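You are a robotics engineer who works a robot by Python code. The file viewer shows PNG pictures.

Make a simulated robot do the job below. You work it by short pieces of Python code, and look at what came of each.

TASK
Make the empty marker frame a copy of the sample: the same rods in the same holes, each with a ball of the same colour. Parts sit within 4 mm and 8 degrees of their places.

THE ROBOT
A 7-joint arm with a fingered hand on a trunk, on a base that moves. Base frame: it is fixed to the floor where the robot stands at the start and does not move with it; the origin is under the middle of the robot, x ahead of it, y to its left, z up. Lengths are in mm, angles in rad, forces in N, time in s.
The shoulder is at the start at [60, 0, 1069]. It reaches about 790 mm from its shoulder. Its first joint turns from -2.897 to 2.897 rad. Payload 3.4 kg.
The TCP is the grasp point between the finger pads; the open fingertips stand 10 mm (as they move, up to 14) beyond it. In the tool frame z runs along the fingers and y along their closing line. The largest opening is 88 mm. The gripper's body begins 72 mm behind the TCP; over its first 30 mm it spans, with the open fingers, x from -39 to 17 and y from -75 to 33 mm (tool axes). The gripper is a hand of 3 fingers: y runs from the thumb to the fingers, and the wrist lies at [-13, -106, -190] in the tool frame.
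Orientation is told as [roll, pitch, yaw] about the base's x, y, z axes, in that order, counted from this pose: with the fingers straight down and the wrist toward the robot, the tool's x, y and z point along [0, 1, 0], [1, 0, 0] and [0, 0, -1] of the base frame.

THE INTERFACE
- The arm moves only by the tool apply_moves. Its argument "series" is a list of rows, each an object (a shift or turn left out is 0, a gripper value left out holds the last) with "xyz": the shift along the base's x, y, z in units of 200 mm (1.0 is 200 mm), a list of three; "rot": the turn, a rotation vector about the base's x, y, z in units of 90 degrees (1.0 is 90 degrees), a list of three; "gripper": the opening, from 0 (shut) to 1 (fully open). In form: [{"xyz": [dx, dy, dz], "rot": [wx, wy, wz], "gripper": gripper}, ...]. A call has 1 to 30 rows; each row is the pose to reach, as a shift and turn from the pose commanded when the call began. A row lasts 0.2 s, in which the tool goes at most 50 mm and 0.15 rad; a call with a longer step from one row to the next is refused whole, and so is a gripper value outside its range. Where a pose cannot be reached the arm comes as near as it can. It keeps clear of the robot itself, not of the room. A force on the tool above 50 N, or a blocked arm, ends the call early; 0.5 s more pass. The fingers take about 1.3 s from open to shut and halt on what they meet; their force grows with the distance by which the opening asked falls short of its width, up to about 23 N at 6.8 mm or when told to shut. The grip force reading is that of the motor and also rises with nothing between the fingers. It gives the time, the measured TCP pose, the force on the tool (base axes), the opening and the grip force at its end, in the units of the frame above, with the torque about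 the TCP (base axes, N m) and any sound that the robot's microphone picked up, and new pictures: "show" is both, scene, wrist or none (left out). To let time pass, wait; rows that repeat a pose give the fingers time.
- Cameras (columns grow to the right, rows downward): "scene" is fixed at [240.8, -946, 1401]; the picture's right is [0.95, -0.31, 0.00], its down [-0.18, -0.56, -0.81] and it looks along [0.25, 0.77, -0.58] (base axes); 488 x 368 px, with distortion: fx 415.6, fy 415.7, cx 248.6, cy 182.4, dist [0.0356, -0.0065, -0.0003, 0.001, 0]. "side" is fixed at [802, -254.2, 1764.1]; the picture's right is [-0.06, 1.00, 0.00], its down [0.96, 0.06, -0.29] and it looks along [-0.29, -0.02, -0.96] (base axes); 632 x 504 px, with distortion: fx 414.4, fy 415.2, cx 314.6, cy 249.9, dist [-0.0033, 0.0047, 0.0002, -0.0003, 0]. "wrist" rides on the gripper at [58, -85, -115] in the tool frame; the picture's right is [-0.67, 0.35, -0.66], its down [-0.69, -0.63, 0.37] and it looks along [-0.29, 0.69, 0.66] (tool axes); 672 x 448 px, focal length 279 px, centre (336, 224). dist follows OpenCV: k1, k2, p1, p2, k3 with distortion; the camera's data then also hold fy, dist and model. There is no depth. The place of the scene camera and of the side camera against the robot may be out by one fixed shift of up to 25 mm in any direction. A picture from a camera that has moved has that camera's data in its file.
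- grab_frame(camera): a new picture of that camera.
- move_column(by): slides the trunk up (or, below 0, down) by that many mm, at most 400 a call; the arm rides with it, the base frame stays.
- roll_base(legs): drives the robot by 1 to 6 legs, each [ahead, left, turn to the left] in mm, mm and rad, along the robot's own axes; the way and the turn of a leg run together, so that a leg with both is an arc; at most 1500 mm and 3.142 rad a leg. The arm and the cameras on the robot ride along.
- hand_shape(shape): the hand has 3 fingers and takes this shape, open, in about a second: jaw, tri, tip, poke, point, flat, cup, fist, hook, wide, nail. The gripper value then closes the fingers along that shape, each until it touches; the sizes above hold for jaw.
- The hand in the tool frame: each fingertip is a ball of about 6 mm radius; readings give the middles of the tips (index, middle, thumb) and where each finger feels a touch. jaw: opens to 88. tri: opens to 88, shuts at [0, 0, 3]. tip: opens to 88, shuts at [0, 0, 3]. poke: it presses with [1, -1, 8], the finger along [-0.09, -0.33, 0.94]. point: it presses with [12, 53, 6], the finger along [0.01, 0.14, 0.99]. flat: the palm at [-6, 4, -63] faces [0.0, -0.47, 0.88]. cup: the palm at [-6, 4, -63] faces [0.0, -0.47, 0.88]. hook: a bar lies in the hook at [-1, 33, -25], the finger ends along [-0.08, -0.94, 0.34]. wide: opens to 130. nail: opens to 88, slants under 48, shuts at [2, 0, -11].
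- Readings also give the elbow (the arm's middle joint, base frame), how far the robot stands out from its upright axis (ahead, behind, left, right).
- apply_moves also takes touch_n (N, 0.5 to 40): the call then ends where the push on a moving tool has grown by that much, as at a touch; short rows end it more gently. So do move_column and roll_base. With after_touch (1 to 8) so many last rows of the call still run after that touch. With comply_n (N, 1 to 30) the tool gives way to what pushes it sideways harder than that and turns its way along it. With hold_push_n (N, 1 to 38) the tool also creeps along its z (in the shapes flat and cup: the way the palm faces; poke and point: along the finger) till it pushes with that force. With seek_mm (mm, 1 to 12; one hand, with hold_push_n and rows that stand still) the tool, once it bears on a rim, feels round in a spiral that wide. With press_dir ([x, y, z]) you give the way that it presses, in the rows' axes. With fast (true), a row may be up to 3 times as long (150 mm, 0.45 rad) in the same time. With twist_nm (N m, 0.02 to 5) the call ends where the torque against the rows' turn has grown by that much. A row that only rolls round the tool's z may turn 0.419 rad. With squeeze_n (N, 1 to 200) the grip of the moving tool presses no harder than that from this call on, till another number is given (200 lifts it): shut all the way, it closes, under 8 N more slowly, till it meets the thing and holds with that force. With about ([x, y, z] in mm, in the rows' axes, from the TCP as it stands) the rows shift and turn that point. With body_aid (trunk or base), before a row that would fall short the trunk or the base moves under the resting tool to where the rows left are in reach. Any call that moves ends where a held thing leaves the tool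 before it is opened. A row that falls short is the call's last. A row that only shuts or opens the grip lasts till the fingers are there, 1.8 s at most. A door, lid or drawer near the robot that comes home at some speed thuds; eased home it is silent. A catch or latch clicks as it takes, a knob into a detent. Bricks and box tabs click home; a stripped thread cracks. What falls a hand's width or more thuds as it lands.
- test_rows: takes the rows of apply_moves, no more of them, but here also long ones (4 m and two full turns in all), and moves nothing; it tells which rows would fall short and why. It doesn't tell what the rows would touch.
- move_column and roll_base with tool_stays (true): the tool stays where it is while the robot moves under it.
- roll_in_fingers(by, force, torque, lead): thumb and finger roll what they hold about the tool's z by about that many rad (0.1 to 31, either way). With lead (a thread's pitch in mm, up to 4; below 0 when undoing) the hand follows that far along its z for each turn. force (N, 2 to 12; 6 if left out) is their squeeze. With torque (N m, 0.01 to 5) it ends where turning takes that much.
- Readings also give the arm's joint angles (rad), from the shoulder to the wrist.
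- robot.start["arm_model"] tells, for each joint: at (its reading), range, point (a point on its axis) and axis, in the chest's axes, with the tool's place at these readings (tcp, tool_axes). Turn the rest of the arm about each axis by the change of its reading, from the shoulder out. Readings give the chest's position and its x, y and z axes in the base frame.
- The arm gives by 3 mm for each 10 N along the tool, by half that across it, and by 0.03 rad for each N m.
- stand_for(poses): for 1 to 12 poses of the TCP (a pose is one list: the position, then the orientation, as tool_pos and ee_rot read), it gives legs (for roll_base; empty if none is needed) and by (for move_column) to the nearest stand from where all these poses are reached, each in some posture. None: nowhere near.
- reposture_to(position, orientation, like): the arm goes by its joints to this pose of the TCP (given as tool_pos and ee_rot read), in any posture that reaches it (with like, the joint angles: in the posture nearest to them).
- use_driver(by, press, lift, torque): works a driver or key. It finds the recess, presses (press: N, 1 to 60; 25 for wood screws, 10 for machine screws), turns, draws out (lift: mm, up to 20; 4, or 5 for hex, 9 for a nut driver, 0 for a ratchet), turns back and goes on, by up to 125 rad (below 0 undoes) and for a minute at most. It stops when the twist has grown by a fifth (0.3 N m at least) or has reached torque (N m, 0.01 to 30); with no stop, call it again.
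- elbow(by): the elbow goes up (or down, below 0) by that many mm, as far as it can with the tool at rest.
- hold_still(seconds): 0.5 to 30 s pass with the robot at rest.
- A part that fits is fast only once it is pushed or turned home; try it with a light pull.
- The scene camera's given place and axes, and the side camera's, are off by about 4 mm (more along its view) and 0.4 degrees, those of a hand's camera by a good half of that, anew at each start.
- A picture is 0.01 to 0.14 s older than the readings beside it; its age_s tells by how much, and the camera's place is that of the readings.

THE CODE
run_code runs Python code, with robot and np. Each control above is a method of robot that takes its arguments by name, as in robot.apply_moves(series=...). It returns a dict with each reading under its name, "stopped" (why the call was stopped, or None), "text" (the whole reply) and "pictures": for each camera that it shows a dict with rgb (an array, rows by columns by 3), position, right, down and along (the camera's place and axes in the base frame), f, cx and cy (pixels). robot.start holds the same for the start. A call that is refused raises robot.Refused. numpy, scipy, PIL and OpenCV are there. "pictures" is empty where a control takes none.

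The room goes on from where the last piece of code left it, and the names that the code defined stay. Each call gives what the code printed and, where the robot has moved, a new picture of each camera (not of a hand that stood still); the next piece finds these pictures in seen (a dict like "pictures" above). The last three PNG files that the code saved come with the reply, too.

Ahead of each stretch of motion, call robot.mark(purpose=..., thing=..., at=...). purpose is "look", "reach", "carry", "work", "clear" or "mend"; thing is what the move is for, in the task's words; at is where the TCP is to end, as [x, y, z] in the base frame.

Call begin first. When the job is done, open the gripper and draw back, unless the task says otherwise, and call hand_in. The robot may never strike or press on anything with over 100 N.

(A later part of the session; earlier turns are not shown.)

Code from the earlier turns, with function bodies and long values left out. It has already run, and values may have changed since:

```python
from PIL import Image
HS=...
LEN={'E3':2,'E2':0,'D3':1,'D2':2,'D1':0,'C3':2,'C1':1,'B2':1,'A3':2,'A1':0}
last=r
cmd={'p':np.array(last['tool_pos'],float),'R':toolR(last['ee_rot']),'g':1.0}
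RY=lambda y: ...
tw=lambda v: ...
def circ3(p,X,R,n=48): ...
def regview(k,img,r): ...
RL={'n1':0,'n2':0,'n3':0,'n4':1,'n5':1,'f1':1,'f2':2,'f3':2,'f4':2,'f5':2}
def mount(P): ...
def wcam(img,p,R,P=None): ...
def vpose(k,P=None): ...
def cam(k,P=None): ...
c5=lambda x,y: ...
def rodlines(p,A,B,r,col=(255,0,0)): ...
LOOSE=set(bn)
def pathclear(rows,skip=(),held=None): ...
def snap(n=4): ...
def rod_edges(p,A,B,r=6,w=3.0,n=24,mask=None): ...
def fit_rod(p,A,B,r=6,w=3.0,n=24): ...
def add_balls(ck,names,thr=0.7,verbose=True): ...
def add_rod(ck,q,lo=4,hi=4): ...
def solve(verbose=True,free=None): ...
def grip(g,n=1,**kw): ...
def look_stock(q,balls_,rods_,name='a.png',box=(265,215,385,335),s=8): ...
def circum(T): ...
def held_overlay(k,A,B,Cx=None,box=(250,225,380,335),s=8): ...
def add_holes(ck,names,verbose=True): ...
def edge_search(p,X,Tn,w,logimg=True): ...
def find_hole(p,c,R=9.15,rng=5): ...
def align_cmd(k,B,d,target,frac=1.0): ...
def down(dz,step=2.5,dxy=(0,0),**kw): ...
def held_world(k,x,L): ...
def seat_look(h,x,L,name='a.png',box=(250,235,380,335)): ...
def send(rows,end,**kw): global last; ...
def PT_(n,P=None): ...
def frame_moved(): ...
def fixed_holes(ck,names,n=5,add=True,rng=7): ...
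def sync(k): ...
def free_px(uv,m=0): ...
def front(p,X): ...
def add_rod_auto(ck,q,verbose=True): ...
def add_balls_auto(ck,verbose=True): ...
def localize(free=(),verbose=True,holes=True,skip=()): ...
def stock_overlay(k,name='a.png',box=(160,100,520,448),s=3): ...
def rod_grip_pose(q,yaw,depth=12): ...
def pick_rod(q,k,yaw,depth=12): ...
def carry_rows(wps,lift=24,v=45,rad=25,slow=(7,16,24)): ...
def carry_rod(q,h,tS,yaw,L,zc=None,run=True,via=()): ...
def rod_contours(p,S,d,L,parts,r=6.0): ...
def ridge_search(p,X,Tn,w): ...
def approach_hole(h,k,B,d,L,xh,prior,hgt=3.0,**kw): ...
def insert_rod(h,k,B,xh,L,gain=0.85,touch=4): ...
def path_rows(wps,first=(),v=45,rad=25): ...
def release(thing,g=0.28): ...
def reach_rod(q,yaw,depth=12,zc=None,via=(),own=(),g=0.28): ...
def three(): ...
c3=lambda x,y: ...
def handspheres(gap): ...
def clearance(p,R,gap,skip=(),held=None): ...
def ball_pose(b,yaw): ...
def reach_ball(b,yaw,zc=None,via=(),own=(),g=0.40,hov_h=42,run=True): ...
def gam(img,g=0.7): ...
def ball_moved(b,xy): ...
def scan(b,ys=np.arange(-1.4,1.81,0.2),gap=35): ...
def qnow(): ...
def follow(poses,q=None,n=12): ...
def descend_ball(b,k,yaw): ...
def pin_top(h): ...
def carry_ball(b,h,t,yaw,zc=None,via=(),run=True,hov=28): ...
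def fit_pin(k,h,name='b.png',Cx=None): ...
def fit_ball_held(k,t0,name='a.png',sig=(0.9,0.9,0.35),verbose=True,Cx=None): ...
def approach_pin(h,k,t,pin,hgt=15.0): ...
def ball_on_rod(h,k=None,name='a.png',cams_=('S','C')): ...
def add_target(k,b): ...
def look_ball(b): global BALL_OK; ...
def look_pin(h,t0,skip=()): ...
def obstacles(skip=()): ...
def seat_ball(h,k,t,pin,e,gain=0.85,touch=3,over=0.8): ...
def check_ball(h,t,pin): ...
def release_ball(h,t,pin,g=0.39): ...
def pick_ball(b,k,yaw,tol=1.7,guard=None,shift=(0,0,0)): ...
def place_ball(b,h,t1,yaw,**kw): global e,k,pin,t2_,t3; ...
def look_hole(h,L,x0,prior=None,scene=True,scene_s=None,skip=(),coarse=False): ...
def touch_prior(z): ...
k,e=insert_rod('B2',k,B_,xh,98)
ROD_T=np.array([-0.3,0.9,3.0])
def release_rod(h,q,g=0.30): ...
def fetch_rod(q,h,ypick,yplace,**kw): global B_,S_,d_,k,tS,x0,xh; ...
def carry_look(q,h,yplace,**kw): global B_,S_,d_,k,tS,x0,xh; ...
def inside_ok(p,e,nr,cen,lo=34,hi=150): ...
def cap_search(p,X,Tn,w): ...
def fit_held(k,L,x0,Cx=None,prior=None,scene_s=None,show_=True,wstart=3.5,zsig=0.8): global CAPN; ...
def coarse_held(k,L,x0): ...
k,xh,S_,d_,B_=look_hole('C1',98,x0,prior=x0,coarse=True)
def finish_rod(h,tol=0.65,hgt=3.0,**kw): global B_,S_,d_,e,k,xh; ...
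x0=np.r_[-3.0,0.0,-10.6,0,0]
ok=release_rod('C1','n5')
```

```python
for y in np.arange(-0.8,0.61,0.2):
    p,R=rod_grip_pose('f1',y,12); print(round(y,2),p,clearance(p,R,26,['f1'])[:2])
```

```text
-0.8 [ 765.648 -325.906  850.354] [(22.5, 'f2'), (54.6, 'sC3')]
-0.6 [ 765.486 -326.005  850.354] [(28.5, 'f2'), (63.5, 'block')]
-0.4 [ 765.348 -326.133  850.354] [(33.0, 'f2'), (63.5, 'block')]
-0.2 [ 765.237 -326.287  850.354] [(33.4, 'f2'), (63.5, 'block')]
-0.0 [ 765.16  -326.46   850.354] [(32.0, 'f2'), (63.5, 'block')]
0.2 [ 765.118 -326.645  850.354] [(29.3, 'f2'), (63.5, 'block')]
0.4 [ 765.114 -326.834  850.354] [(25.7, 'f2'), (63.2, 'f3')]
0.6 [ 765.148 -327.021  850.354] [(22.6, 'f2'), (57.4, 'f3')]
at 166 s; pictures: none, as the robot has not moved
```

```python
k=reach_rod('f1',-0.3,own=['C1'],zc=915)
```

```text
15 [(11.0, 'f1'), (35.0, 'D1ball'), (40.8, 'f2'), (44.8, 'B2')] [(-1.3, 'C1'), (41.8, 'D1ball'), (46.0, 'B2'), (52.9, 'D1')] every row is in reach
stopped: None | clock: 170.6 | tool_pos: [765.0, -325.2, 877.7] | ee_rot: [0.0, 0.002, -0.298] | ft_force: [-0.7, -0.7, 0.3] | ft_torque: [-0.04, -0.01, 0.01] | finger_gap: 25.4 | grasp_force: 0.1 | fingertips: [[5.2, 17.8, 2.9], [-9.5, 18.8, 4.3], [-0.1, -20.1, 1.7]]
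f2 [ 1.5  1.2 -0.9] [22, 17] False | f5 [ 0.1  0.4 -0.1] [19, 23] True | f3 [ 0.3  0.7 -0.1] [20, 24] True | f1 [0.4 0.3 0. ] [12, 19] True | f4 [ 0.5  0.8 -0.1] [19, 21] True | W70 []
rms 0.391
W70 off [0.4  0.6  0.12] [0.002 0.002 0.002] d [ 0.345  0.015 -0.001]
rod in tool [-1.015  0.737 19.117]
at 171 s; pictures: scene, wrist, side, b.png
```

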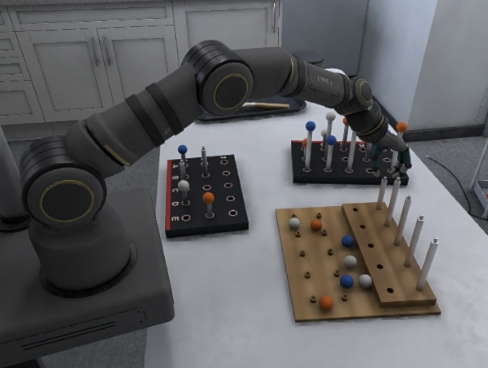

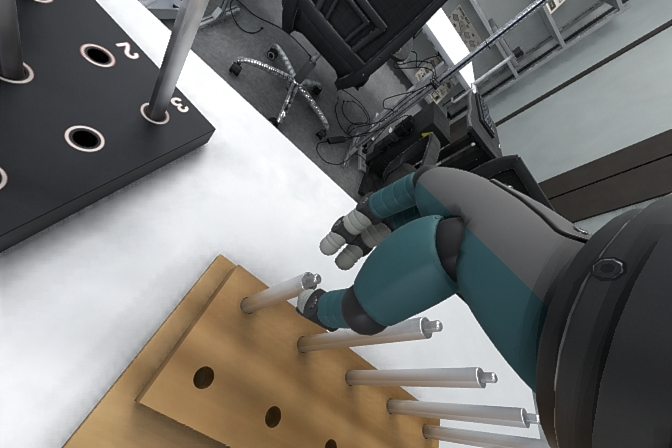

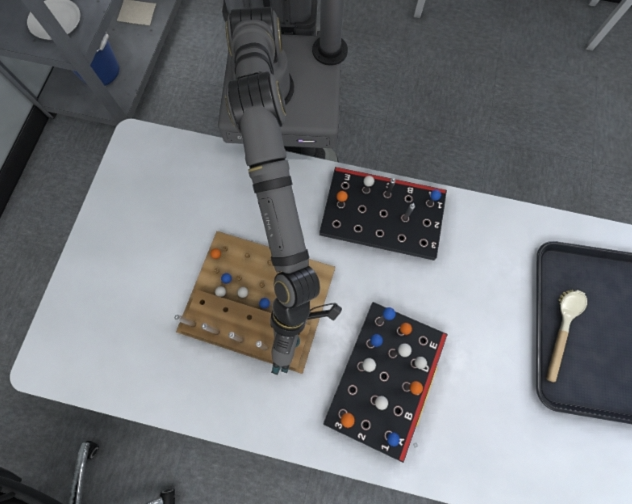

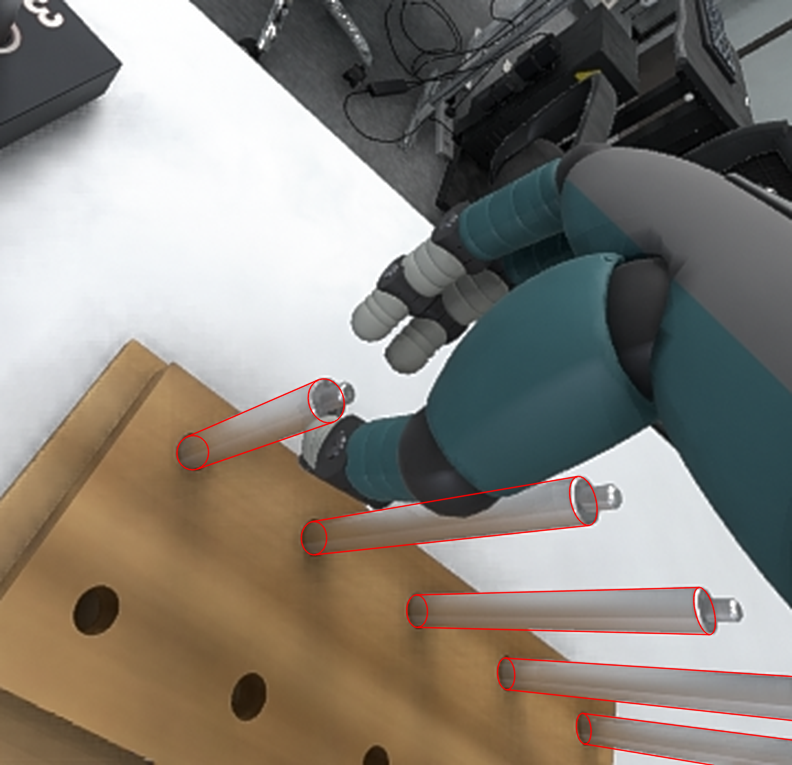

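```python
for y in np.arange(-0.8,0.41,0.2):
    R=RY(y); p=PT_('hD3')+[0,0,80-12]-R@ROD_T; print(round(y,2),clearance(p,R,26,['f1'])[:2])
ok=fetch_rod('f1','D3',-0.3,-0.3); print(ok)
```

```text
-0.8 [(58.0, 'E2ball'), (66.5, 'E2')]
-0.6 [(57.1, 'E2ball'), (65.7, 'E2')]
-0.4 [(53.2, 'E2ball'), (61.8, 'E2')]
-0.2 [(49.3, 'E2ball'), (58.2, 'E2')]
-0.0 [(45.6, 'E2ball'), (55.1, 'E2')]
0.2 [(42.6, 'E2ball'), (52.5, 'E2')]
0.4 [(40.5, 'E2ball'), (50.6, 'E2')]
stopped: None | clock: 173.2 | tool_pos: [766.2, -326.2, 850.5] | ee_rot: [0.0, 0.004, -0.3] | ft_force: [0.9, 0.4, -0.3] | ft_torque: [0.01, 0.0, 0.01] | finger_gap: 5.0 | grasp_force: 6.8 | fingertips: [[4.3, 7.3, 3.4], [-9.3, 6.2, 5.3], [0.2, -9.6, 1.2]]
touch [[1.7, 3.8, 2.3], [-6.2, 4.8, 3.6], [0.2, -5.6, 2.5]]
rms 0.676
W71 off [ 0.25 -0.36  0.58] [0.001 0.003 0.   ] d [ 0.327 -0.102 -0.   ]
rod in tool [-0.025  0.528 -8.419]
14 [(34.4, 'f2'), (51.5, 'p5'), (57.3, 'p0'), (60.1, 'E2ball')] every row is in reach
stopped: None | clock: 177.3 | tool_pos: [444.5, -175.8, 880.5] | ee_rot: [0.0, 0.002, -0.3] | ft_force: [-0.2, 0.0, -0.6] | ft_torque: [-0.04, 0.04, 0.02] | finger_gap: 3.7 | grasp_force: 7.0 | fingertips: [[4.3, 7.3, 3.4], [-9.3, 6.2, 5.3], [0.7, -10.1, 2.2]]
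[[2.7, 4.5, 2.6], [-5.7, 3.5, 4.0], [-0.6, -5.6, 3.1]] [-0.829, 0.375, 0.119, 2.135, -1.105, 0.737, 2.128]
rms 0.609
coarse [-0.45   1.385 -8.419  0.01  -0.023]
held [-2.337  1.533 -7.464  0.032 -0.023] bottom in tool [ 0.824 -0.765 90.458] inl 0.92 cap pts 18
W72 n 7 bottom - hole [-1.51   2.253 12.638] dir [-0.015  0.039 -0.999] off [-0.615 -0.922 -0.486] [0.001 0.002 0.001]
True
at 177 s; pictures: scene, wrist, side, b.png, a.png
```

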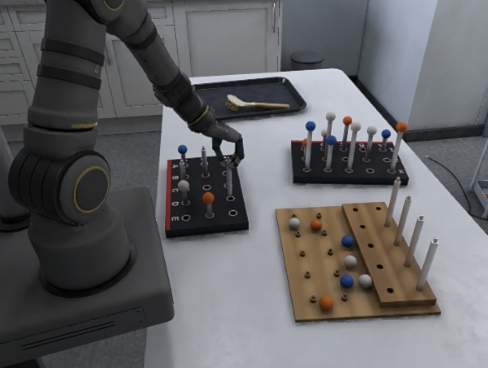

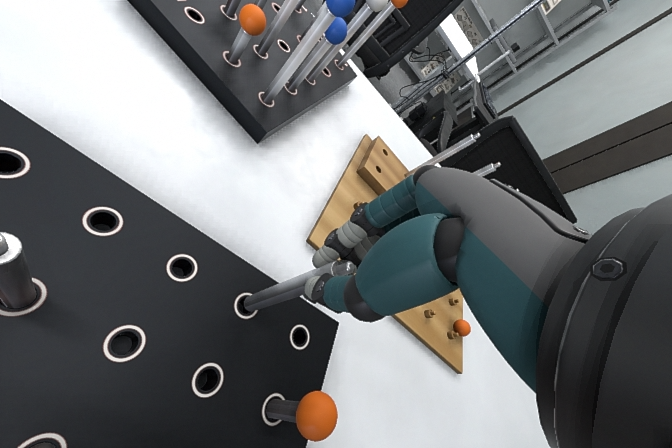

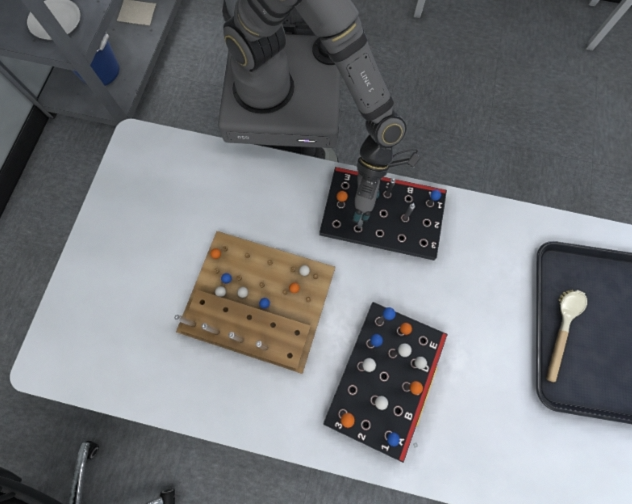

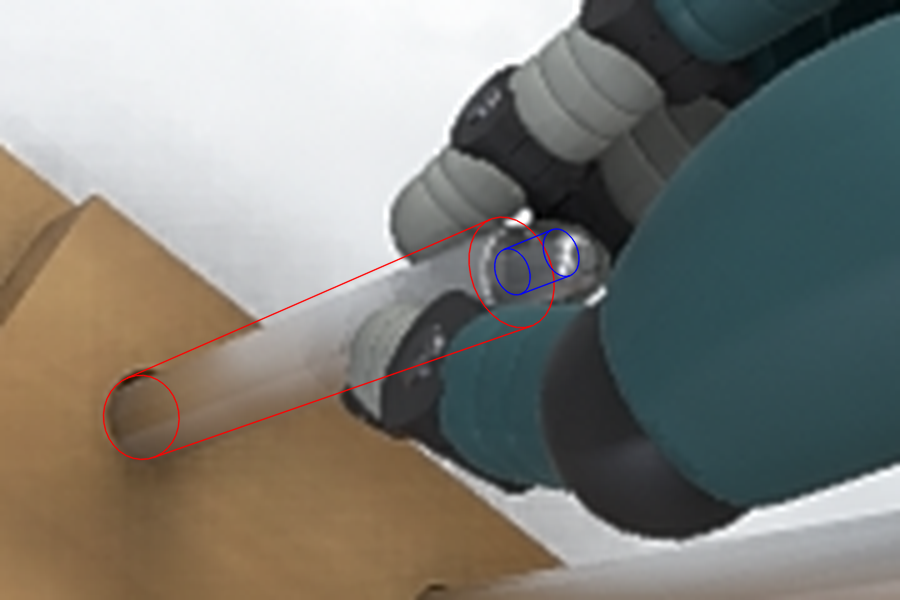

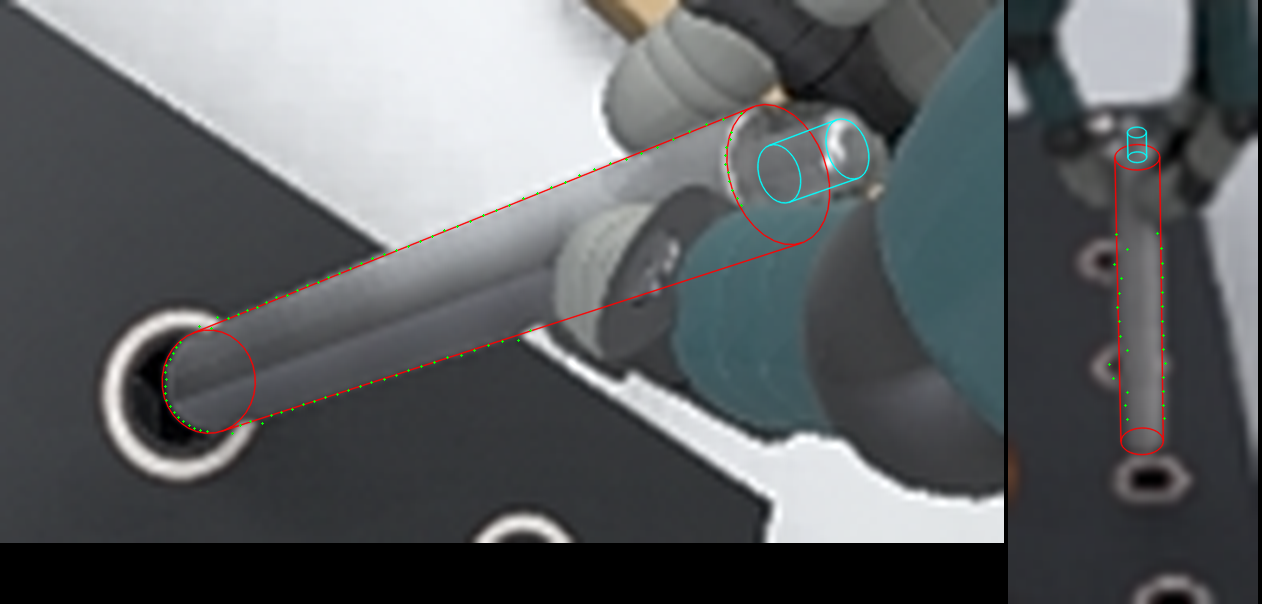

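```python
ok=finish_rod('D3'); print(ok)
```

```text
stopped: None | clock: 178.3 | tool_pos: [445.5, -174.1, 871.5] | ee_rot: [-0.027, -0.026, -0.3] | ft_force: [0.5, -0.7, -1.3] | ft_torque: [0.0, -0.04, -0.01] | finger_gap: 3.4 | grasp_force: 7.2 | fingertips: [[4.3, 7.3, 3.4], [-9.3, 6.2, 5.3], [0.7, -10.1, 2.2]]
rms 0.663
held [-2.012  1.044 -8.115  0.032 -0.022] bottom in tool [ 1.106 -1.107 89.812] inl 0.96 cap pts 18
W73 n 7 bottom - hole [0.245 1.621 4.437] dir [ 0.005  0.002 -1.   ] off [0.154 0.944 0.812] [ 0.003 -0.004 -0.001]
stopped: None | clock: 178.9 | tool_pos: [445.2, -175.3, 868.4] | ee_rot: [-0.039, -0.028, -0.298] | ft_force: [0.2, -0.4, -1.3] | ft_torque: [-0.05, 0.01, 0.0] | finger_gap: 3.4 | grasp_force: 7.3 | fingertips: [[4.3, 7.3, 3.4], [-9.3, 6.2, 5.3], [0.7, -10.1, 2.2]]
rms 0.635
held [-2.072  1.119 -8.024  0.032 -0.023] bottom in tool [ 1.09  -1.086 89.9  ] inl 0.96 cap pts 18
W74 n 6 bottom - hole [ 0.795 -1.002  1.396] dir [ 0.002 -0.007 -1.   ] off [ 0.531 -0.292 -0.435] [-0.008 -0.003  0.001]
stopped: None | clock: 179.4 | tool_pos: [444.7, -175.7, 868.4] | ee_rot: [-0.031, -0.02, -0.297] | ft_force: [-0.3, -0.3, -0.5] | ft_torque: [0.02, 0.02, 0.0] | finger_gap: 3.4 | grasp_force: 7.1 | fingertips: [[4.3, 7.3, 3.4], [-9.3, 6.2, 5.3], [0.7, -10.1, 2.2]]
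rms 0.634
held [-1.96   0.929 -8.241  0.032 -0.021] bottom in tool [ 1.155 -1.155 89.687] inl 0.94 cap pts 18
W75 n 6 bottom - hole [-0.225 -0.036  2.166] dir [-0.001  0.001 -1.   ] off [ 0.028 -0.305  0.361] [ 0.002  0.002 -0.   ]
stopped: None | clock: 181.5 | tool_pos: [445.1, -174.6, 847.8] | ee_rot: [-0.031, -0.02, -0.297] | ft_force: [0.4, -0.5, -0.1] | ft_torque: [0.0, -0.03, -0.01] | finger_gap: 3.4 | grasp_force: 7.6 | fingertips: [[4.3, 7.3, 3.4], [-9.3, 6.2, 5.3], [0.7, -10.1, 2.2]]
[[2.6, 3.9, 3.0], [-6.2, 3.8, 4.2], [-0.1, -6.2, 2.5]]
rms 0.628
W76 shoulder [ 0.248  0.222 79.225] bottom [  0.051   0.449 -18.775] off [0.155 0.352 0.427]
True
at 181 s; pictures: scene, wrist, side, b.png, a.png
```

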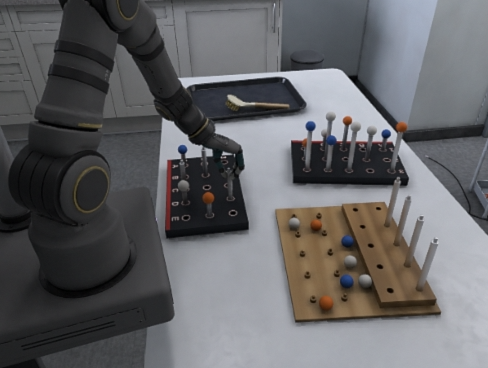

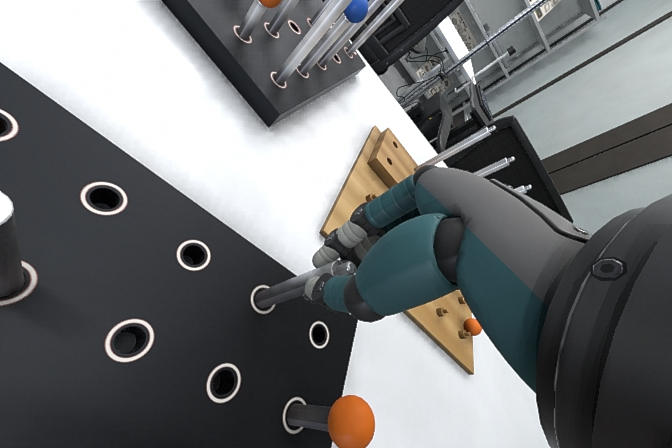

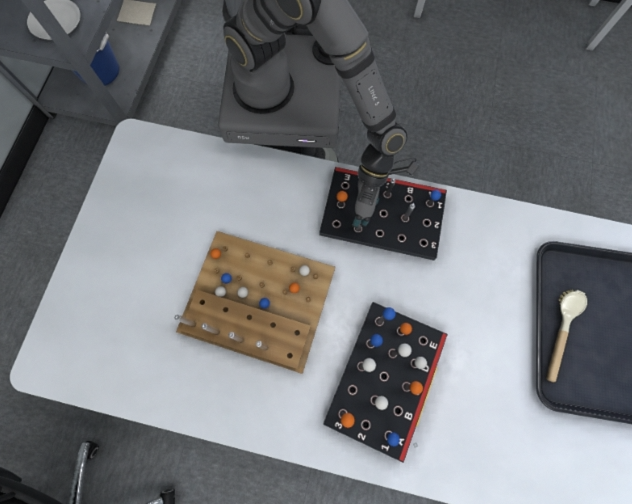

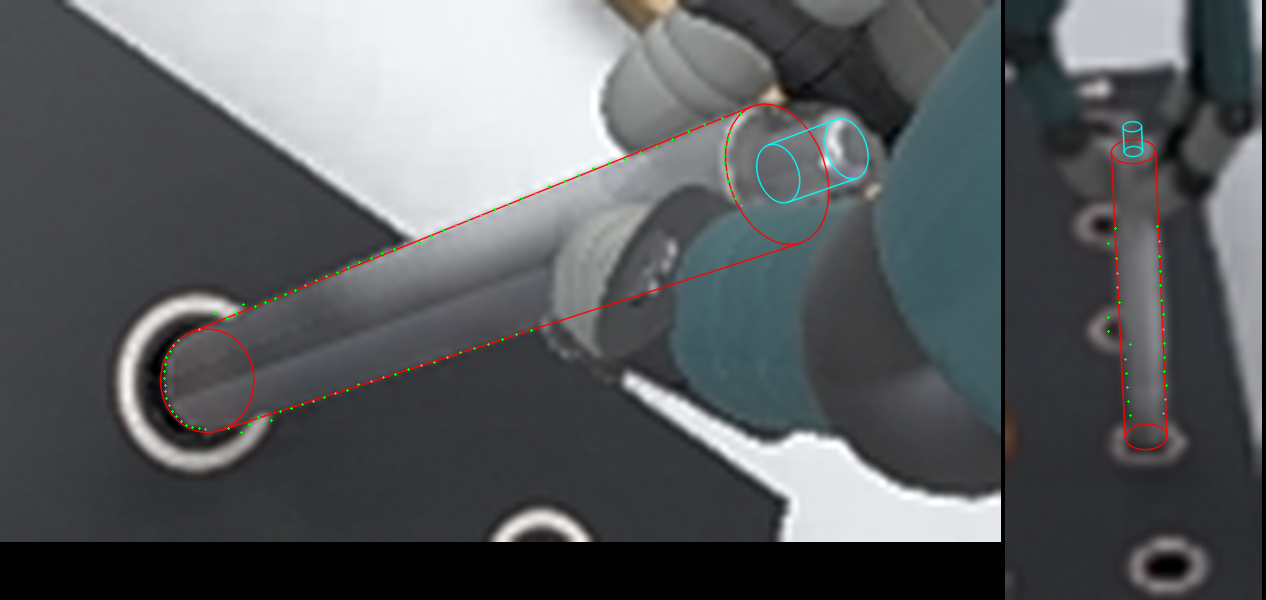

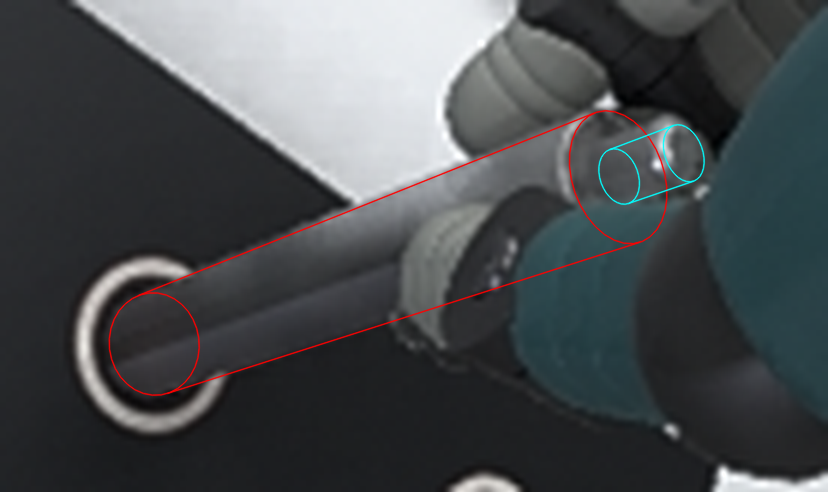

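```python
ok=release_rod('D3','f1'); print(ok)
for b in sorted(LOOSE): print(b,PT_(b)); scan(b)
```

```text
stopped: None | clock: 183.0 | tool_pos: [443.4, -174.6, 846.9] | ee_rot: [-0.031, -0.02, -0.297] | ft_force: [0.0, 1.0, -0.1] | ft_torque: [0.01, -0.03, 0.01] | finger_gap: 22.7 | grasp_force: 0.1 | fingertips: [[4.2, 18.4, 4.4], [-8.9, 19.0, 4.3], [0.1, -19.6, 3.1]]
rms 0.632
free True rod in tool [-2.113  1.414 -9.475]
True
b2 [ 646.442 -397.424  771.427]
b2 -1.40:-5bl -1.20:-7bl -1.00:-7bl -0.80:-7bl -0.60:-7bl -0.40:-7bl -0.20:-7bl -0.00:-7bl 0.20:-7bl 0.40:-7bl 0.60:-7bl 0.80:-7bl 1.00:-7bl 1.20:-2bl 1.40:5bl 1.60:5bl 1.80:-0bl
b3 [ 590.664 -496.363  771.427]
b3 -1.40:-4p8 -1.20:-2p8 -1.00:-1w4 -0.80:-6w4 -0.60:-10w4 -0.40:-11w4 -0.20:-10w4 -0.00:-13w4 0.20:-10w4 0.40:-4w4 0.60:1w4 0.80:0p9 1.00:-0p9 1.20:0w3 1.40:-3p8 1.60:-3p8 1.80:-1p8
o2 [ 605.08  -328.083  771.427]
o2 -1.40:-6p6 -1.20:-4p6 -1.00:-3p6 -0.80:-6p6 -0.60:-4p6 -0.40:0p6 -0.20:3p6 -0.00:7p6 0.20:11p1 0.40:10p5 0.60:7p5 0.80:5p5 1.00:5p5 1.20:2p5 1.40:4p6 1.60:0p6 1.80:-4p6
o3 [ 528.99  -530.906  771.427]
o3 -1.40:2p4 -1.20:-1p4 -1.00:-6p4 -0.80:-6p4 -0.60:-1p4 -0.40:2p4 -0.20:6p4 -0.00:4p9 0.20:4p9 0.40:2p9 0.60:4p9 0.80:8p9 1.00:12p4 1.20:8p4 1.40:4p4 1.60:0p4 1.80:-4p4
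w1 [ 560.356 -306.172  771.427]
w1 -1.40:-4p1 -1.20:-4p1 -1.00:0p1 -0.80:0o2 -0.60:-1o2 -0.40:-2o2 -0.20:-4o2 -0.00:-2o2 0.20:3o2 0.40:5p0 0.60:1p0 0.80:-2p0 1.00:-3p0 1.20:-0p0 1.40:-4p1 1.60:-4p0 1.80:-0p1
w3 [ 623.221 -452.561  771.427]
w3 -1.40:1w4 -1.20:-2bl -1.00:-5bl -0.80:-6bl -0.60:-7bl -0.40:-7bl -0.20:-7bl -0.00:-7bl 0.20:-7bl 0.40:-7bl 0.60:-7bl 0.80:-4bl 1.00:1bl 1.20:7b2 1.40:5b2 1.60:6b2 1.80:8w4
w4 [ 624.97  -507.12   771.427]
w4 -1.40:-7bl -1.20:-7bl -1.00:-7bl -0.80:-7bl -0.60:-7bl -0.40:-9b3 -0.20:-9b3 -0.00:-7bl 0.20:-7bl 0.40:-7bl 0.60:-7bl 0.80:-7bl 1.00:-7bl 1.20:-7bl 1.40:-0bl 1.60:-1bl 1.80:-6bl
at 183 s; pictures: scene, wrist, side, c.png
```

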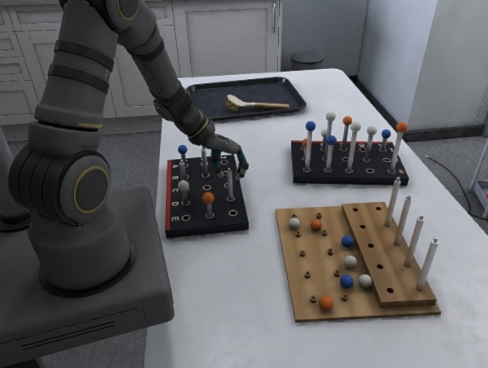

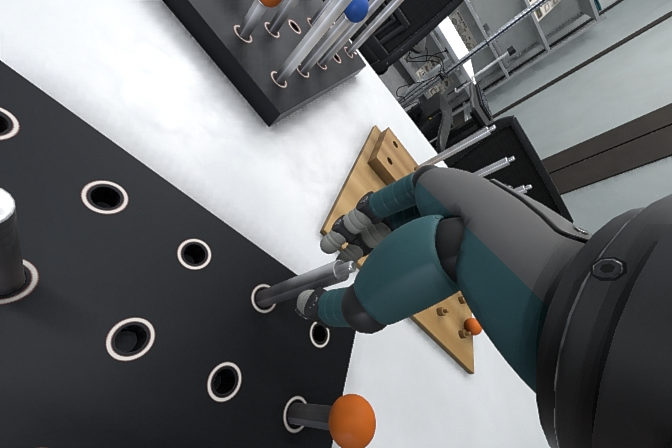

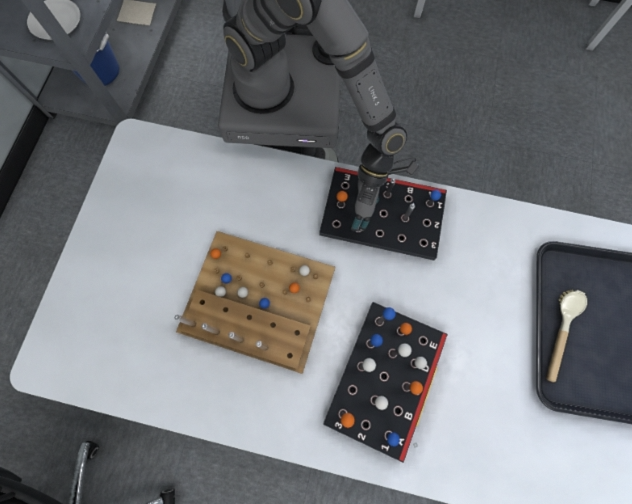

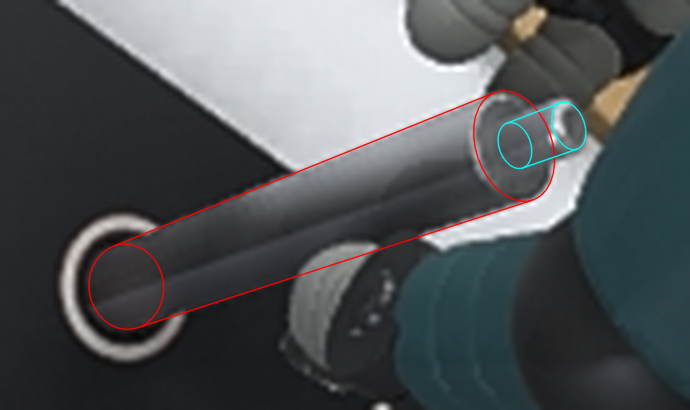

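```python
print(last['joint angles'])
reach_ball('o2',0.25,own=['D3'],run=False)
```

```text
[-0.834, 0.494, 0.134, 2.105, -1.21, 0.756, 2.244]
9 [(29.4, 'o2'), (35.0, 'w1'), (40.5, 'p1'), (41.3, 'p6')] every row is in reach
NOT RUN every row is in reach
fingertips at the last pose, as now bent (base frame): [[622.0, -318.0, 811.0], [625.0, -332.0, 811.0], [585.0, -333.0, 812.0]]
at 183 s; pictures: scene, wrist, side
```

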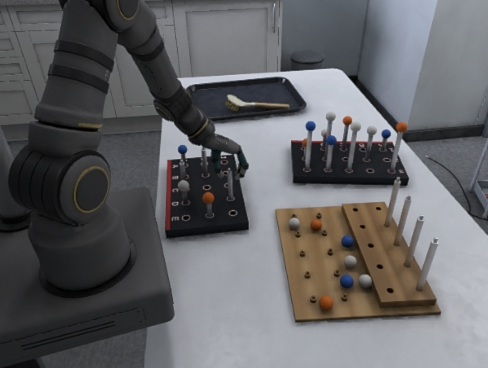

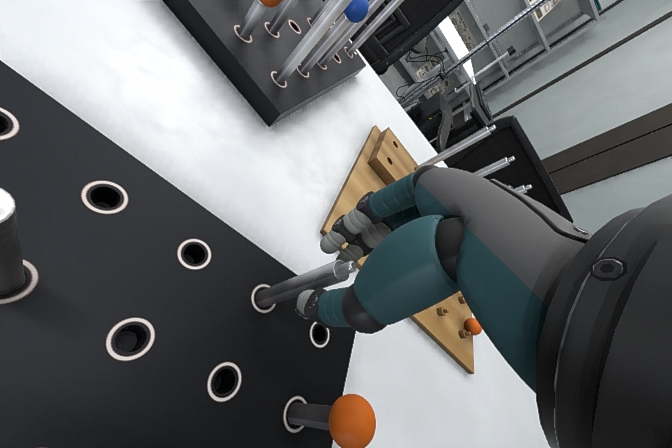

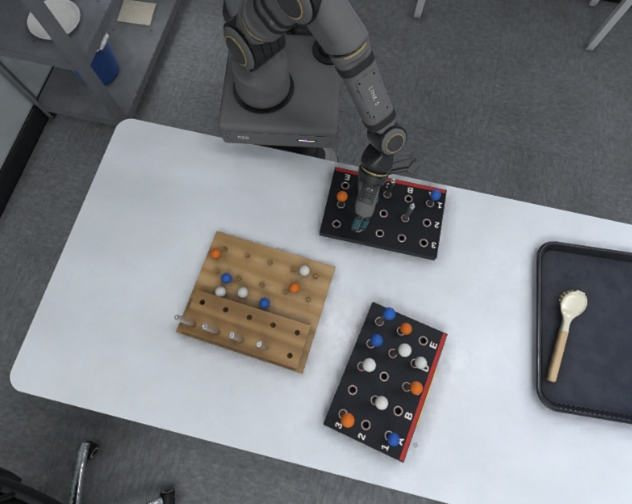

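```python
for yaw in (0.0,0.1,0.25,0.4):
    pg,Rg=ball_pose('o2',yaw); print(yaw, clearance(pg,Rg,35,['o2'])[:2])
    follow([(np.r_[cmd['p'][:2],905],cmd['R']),(pg+[0,0,102],Rg),(pg+[0,0,42],Rg),(pg,Rg)])
```

```text
0.0 [(7.3, 'p6'), (8.3, 'w1')]
[ 444. -175.  905.] [-0.79  0.32  0.18  2.11 -1.05  0.83  2.04] err 0.0 min|q6| 0.76
[ 605. -328.  876.] [-0.25  0.46 -0.01  2.   -1.29  0.15  1.49] err 0.001 min|q6| 0.15
[ 605. -328.  816.] [-0.13  0.65  0.12  1.98 -2.1   0.23  2.25] err 0.0 min|q6| 0.09
[ 605. -328.  774.] [-0.04  0.79  0.23  1.93 -2.29  0.34  2.38] err 0.0 min|q6| 0.24
0.1 [(9.3, 'p6'), (10.5, 'w1')]
[ 444. -175.  905.] [-0.79  0.32  0.18  2.11 -1.05  0.83  2.04] err 0.0 min|q6| 0.76
[ 605. -328.  876.] [-0.16  0.46  0.07  2.01 -1.3   0.1   1.38] err 0.001 min|q6| 0.1
[ 605. -328.  816.] [-0.73  0.74 -0.57  1.98 -0.95 -0.23  1.31] err 0.0 min|q6| 0.02
[ 605. -328.  774.] [-0.79  0.92 -0.63  1.94 -0.77 -0.34  1.25] err 0.0 min|q6| 0.24
0.25 [(11.3, 'p1'), (12.4, 'p6')]
[ 444. -175.  905.] [-0.79  0.32  0.18  2.11 -1.05  0.83  2.04] err 0.0 min|q6| 0.76
[ 605. -328.  876.] [ 0.13  0.49  0.34  2.   -1.28  0.08  1.12] err 0.003 min|q6| 0.05
[ 605. -328.  816.] [-0.45  0.67 -0.31  1.97 -0.92 -0.22  0.99] err 0.0 min|q6| 0.02
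[ 605. -328.  774.] [-0.54  0.83 -0.4   1.93 -0.76 -0.33  0.92] err 0.0 min|q6| 0.23
0.4 [(10.2, 'p5'), (12.3, 'p1')]
[ 444. -175.  905.] [-0.79  0.32  0.18  2.11 -1.05  0.83  2.04] err 0.0 min|q6| 0.76
[ 605. -328.  876.] [-0.29  0.49 -0.17  1.98 -1.77 -0.23  1.61] err 0.0 min|q6| 0.04
[ 605. -328.  816.] [-0.31  0.66 -0.2   1.95 -1.15 -0.27  1.01] err 0.0 min|q6| 0.2
[ 605. -328.  774.] [-0.39  0.81 -0.28  1.91 -0.93 -0.36  0.86] err 0.0 min|q6| 0.28
at 183 s; pictures: none, as the robot has not moved
```

```python
k=reach_ball('o2',0.0,own=['D3']); print(last['joint angles'])
```

```text
9 [(29.4, 'o2'), (31.9, 'w1'), (39.0, 'p6'), (40.8, 'p1')] every row is in reach
stopped: None | clock: 185.4 | tool_pos: [605.4, -328.4, 815.7] | ee_rot: [0.001, 0.002, 0.002] | ft_force: [0.3, 0.1, 0.3] | ft_torque: [-0.04, 0.02, 0.0] | finger_gap: 32.5 | grasp_force: 0.0 | fingertips: [[5.5, 23.5, 4.6], [-10.5, 22.3, 3.7], [-0.5, -25.4, 2.5]]
w3 [-0.6  0.4] | w1 [-1.6  0.2] | w4 [-0.7  0.9] | f2 [-0.3 -0.2  0.1] [24, 24] True | rms 0.38
W78 off [ 0.38 -0.67 -0.3 ] [0.001 0.002 0.003] d [ 0.529 -0.583  0.08 ]
target [-0.222 -0.175] 12.88 0.72
rms 0.38
ball in tool [ 0.197  0.125 44.279] True
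[-0.164, 0.648, 0.087, 1.97, -2.115, 0.209, 2.281]
at 185 s; pictures: scene, wrist, side, b.png
```

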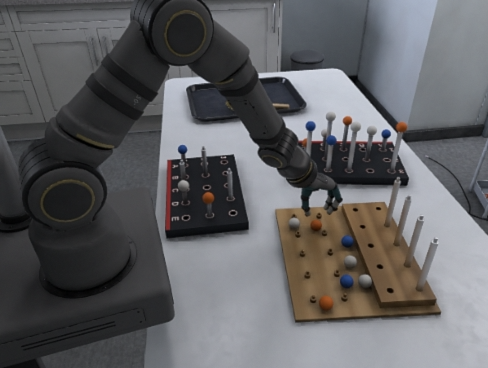

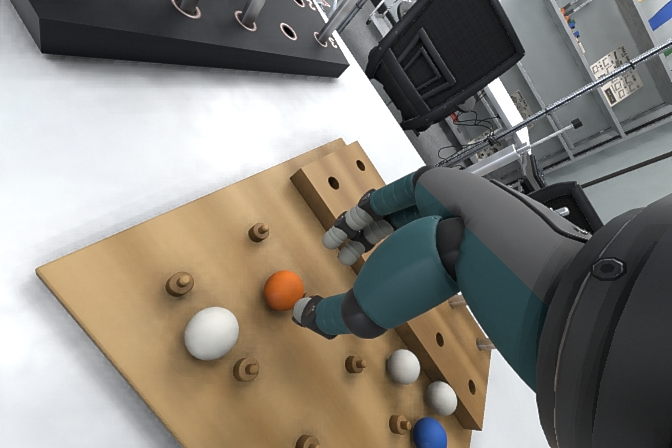

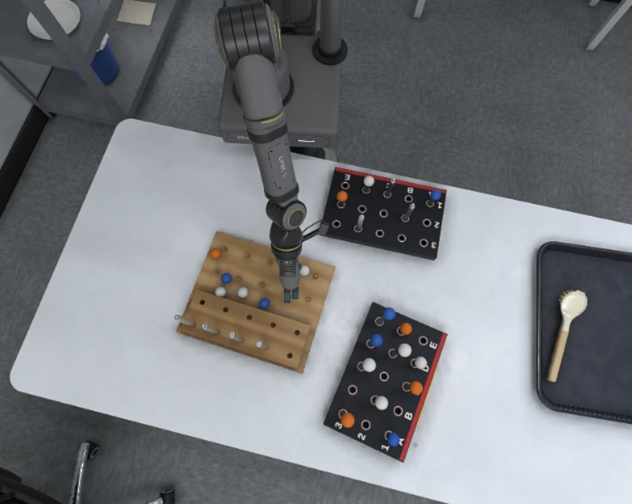

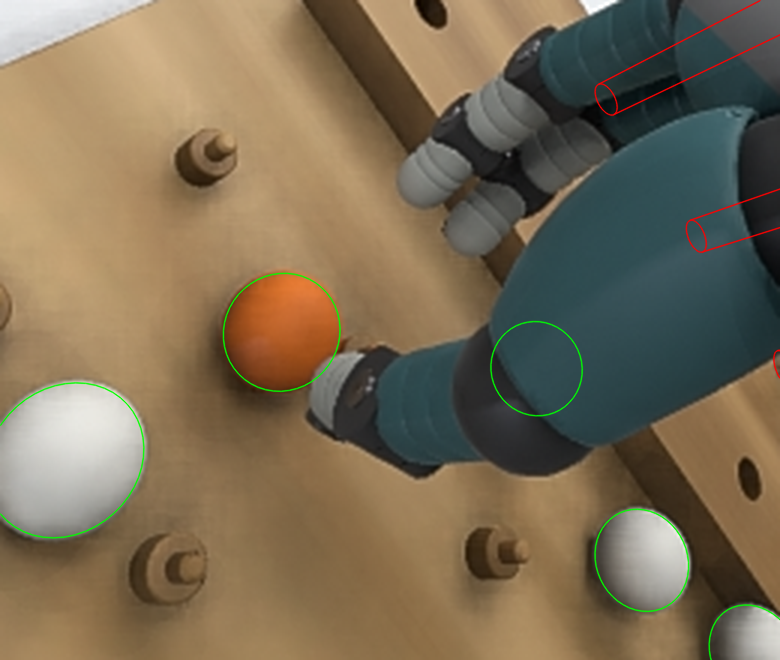

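```python
k,t1,ok=pick_ball('o2',k,0.0); print(t1,ok)
```

```text
stopped: None | clock: 186.9 | tool_pos: [604.6, -327.6, 773.7] | ee_rot: [0.002, 0.002, -0.004] | ft_force: [-1.2, 0.7, 1.0] | ft_torque: [0.03, 0.04, -0.02] | finger_gap: 32.5 | grasp_force: 0.0 | fingertips: [[5.5, 23.5, 4.6], [-10.5, 22.3, 3.7], [-0.5, -25.4, 2.5]]
rms 0.682
W79 off [-0.2  -0.09  0.32] [ 0.002  0.002 -0.004] d [ 0.775 -0.048  0.233]
ball in hand [-0.308  0.947  2.876 12.959 12.88 ]
ball in tool [-0.308  0.947  2.876]
stopped: None | clock: 188.2 | tool_pos: [604.5, -327.6, 773.8] | ee_rot: [0.001, 0.002, -0.006] | ft_force: [-0.3, 1.1, 0.3] | ft_torque: [0.0, 0.01, 0.04] | finger_gap: 18.5 | grasp_force: 4.5 | fingertips: [[4.9, 14.5, 2.6], [-10.5, 13.7, 3.1], [-0.1, -18.4, 1.7]]
[[4.4, 10.9, 3.5], [-7.2, 10.1, 4.3], [1.0, -12.9, 2.7]]
rms 0.678
W80 off [-0.36 -0.16  0.37] [ 0.001  0.002 -0.006] d [ 0.706 -0.106  0.211]
ball in hand [-0.605 -0.2    2.903 12.966 12.88 ]
[-0.605 -0.2    2.903] True
at 188 s; pictures: scene, wrist, side, b.png, c.png
```

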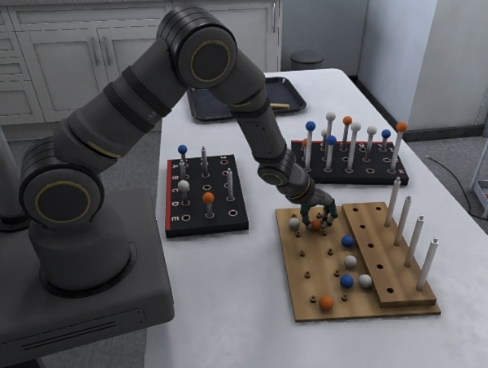

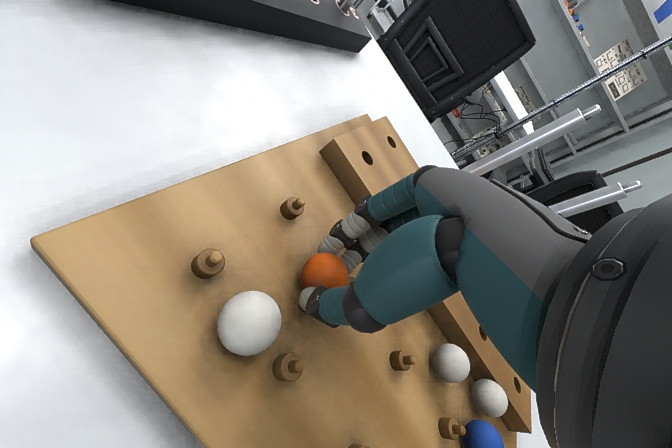

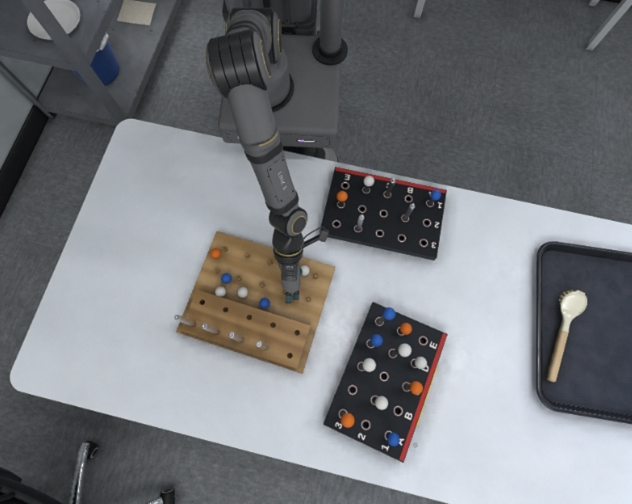

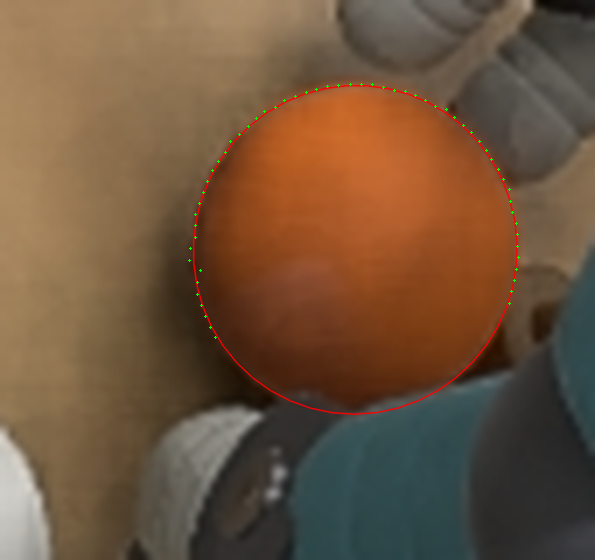

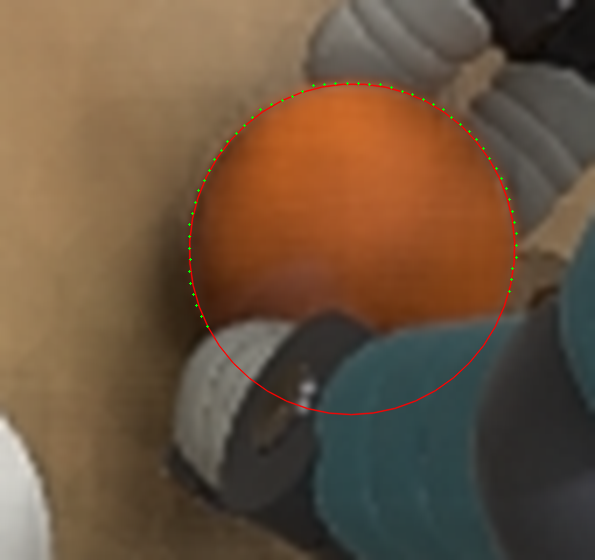

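```python
sync(k); ok=place_ball('o2','C1',t1,-0.3,via=[((545,-275,915),-0.1)]); print(ok)
```

```text
14 [(4.5, 'p6'), (12.9, 'w1'), (13.0, 'C1'), (18.2, 'p1')] [(13.0, 'C1'), (34.4, 'D3'), (59.6, 'D1ball'), (59.9, 'B2')] every row is in reach
stopped: None | clock: 191.6 | tool_pos: [345.3, -102.7, 894.6] | ee_rot: [-0.002, -0.006, -0.295] | ft_force: [0.0, -0.4, 0.0] | ft_torque: [-0.02, 0.02, 0.03] | finger_gap: 16.8 | grasp_force: 4.0 | fingertips: [[5.3, 14.7, 3.9], [-9.5, 15.7, 4.4], [0.1, -16.7, 3.0]]
[[4.5, 11.1, 3.9], [-6.8, 10.8, 4.9], [-0.8, -12.9, 2.8]]
rms 0.584
ball in hand [-0.102 -0.257  2.925 12.997 12.88 ]
pin offset [-0.076 -0.282 -0.214 -0.134]
W81 n 9 ball - pin [-0.677  1.293 27.252] off [-0.854  0.508 -0.724] [-0.003 -0.007  0.004]
stopped: None | clock: 192.8 | tool_pos: [346.0, -101.7, 883.1] | ee_rot: [0.0, -0.006, -0.294] | ft_force: [0.1, -0.4, -0.4] | ft_torque: [0.03, -0.02, 0.01] | finger_gap: 16.8 | grasp_force: 5.5 | fingertips: [[5.3, 14.7, 3.9], [-9.5, 15.7, 4.4], [0.1, -16.7, 3.0]]
rms 0.583
ball in hand [-0.065 -0.183  2.912 12.932 12.88 ]
W82 ball - pin [ 0.413  0.772 15.434] off [0.334 0.756 0.42 ]
stopped: None | clock: 194.8 | tool_pos: [347.4, -102.5, 870.7] | ee_rot: [0.0, -0.006, -0.294] | ft_force: [-0.8, 0.1, 3.2] | ft_torque: [0.0, -0.01, -0.01] | finger_gap: 18.4 | grasp_force: 5.3 | fingertips: [[5.3, 14.7, 3.9], [-8.8, 14.3, 3.1], [0.5, -16.4, 1.8]]
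[[3.8, 11.2, 3.9], [-6.9, 10.0, 3.9], [-0.2, -14.0, 2.6]]
rms 0.575
ball in hand [ 0.302 -0.268  2.314 12.968 12.467]
W83 ball - pin [0.842 0.557 3.709] (seated: 0,0,2.9) off [0.757 0.062 1.011]
True
at 195 s; pictures: scene, wrist, side, c.png, b.png, a.png
```

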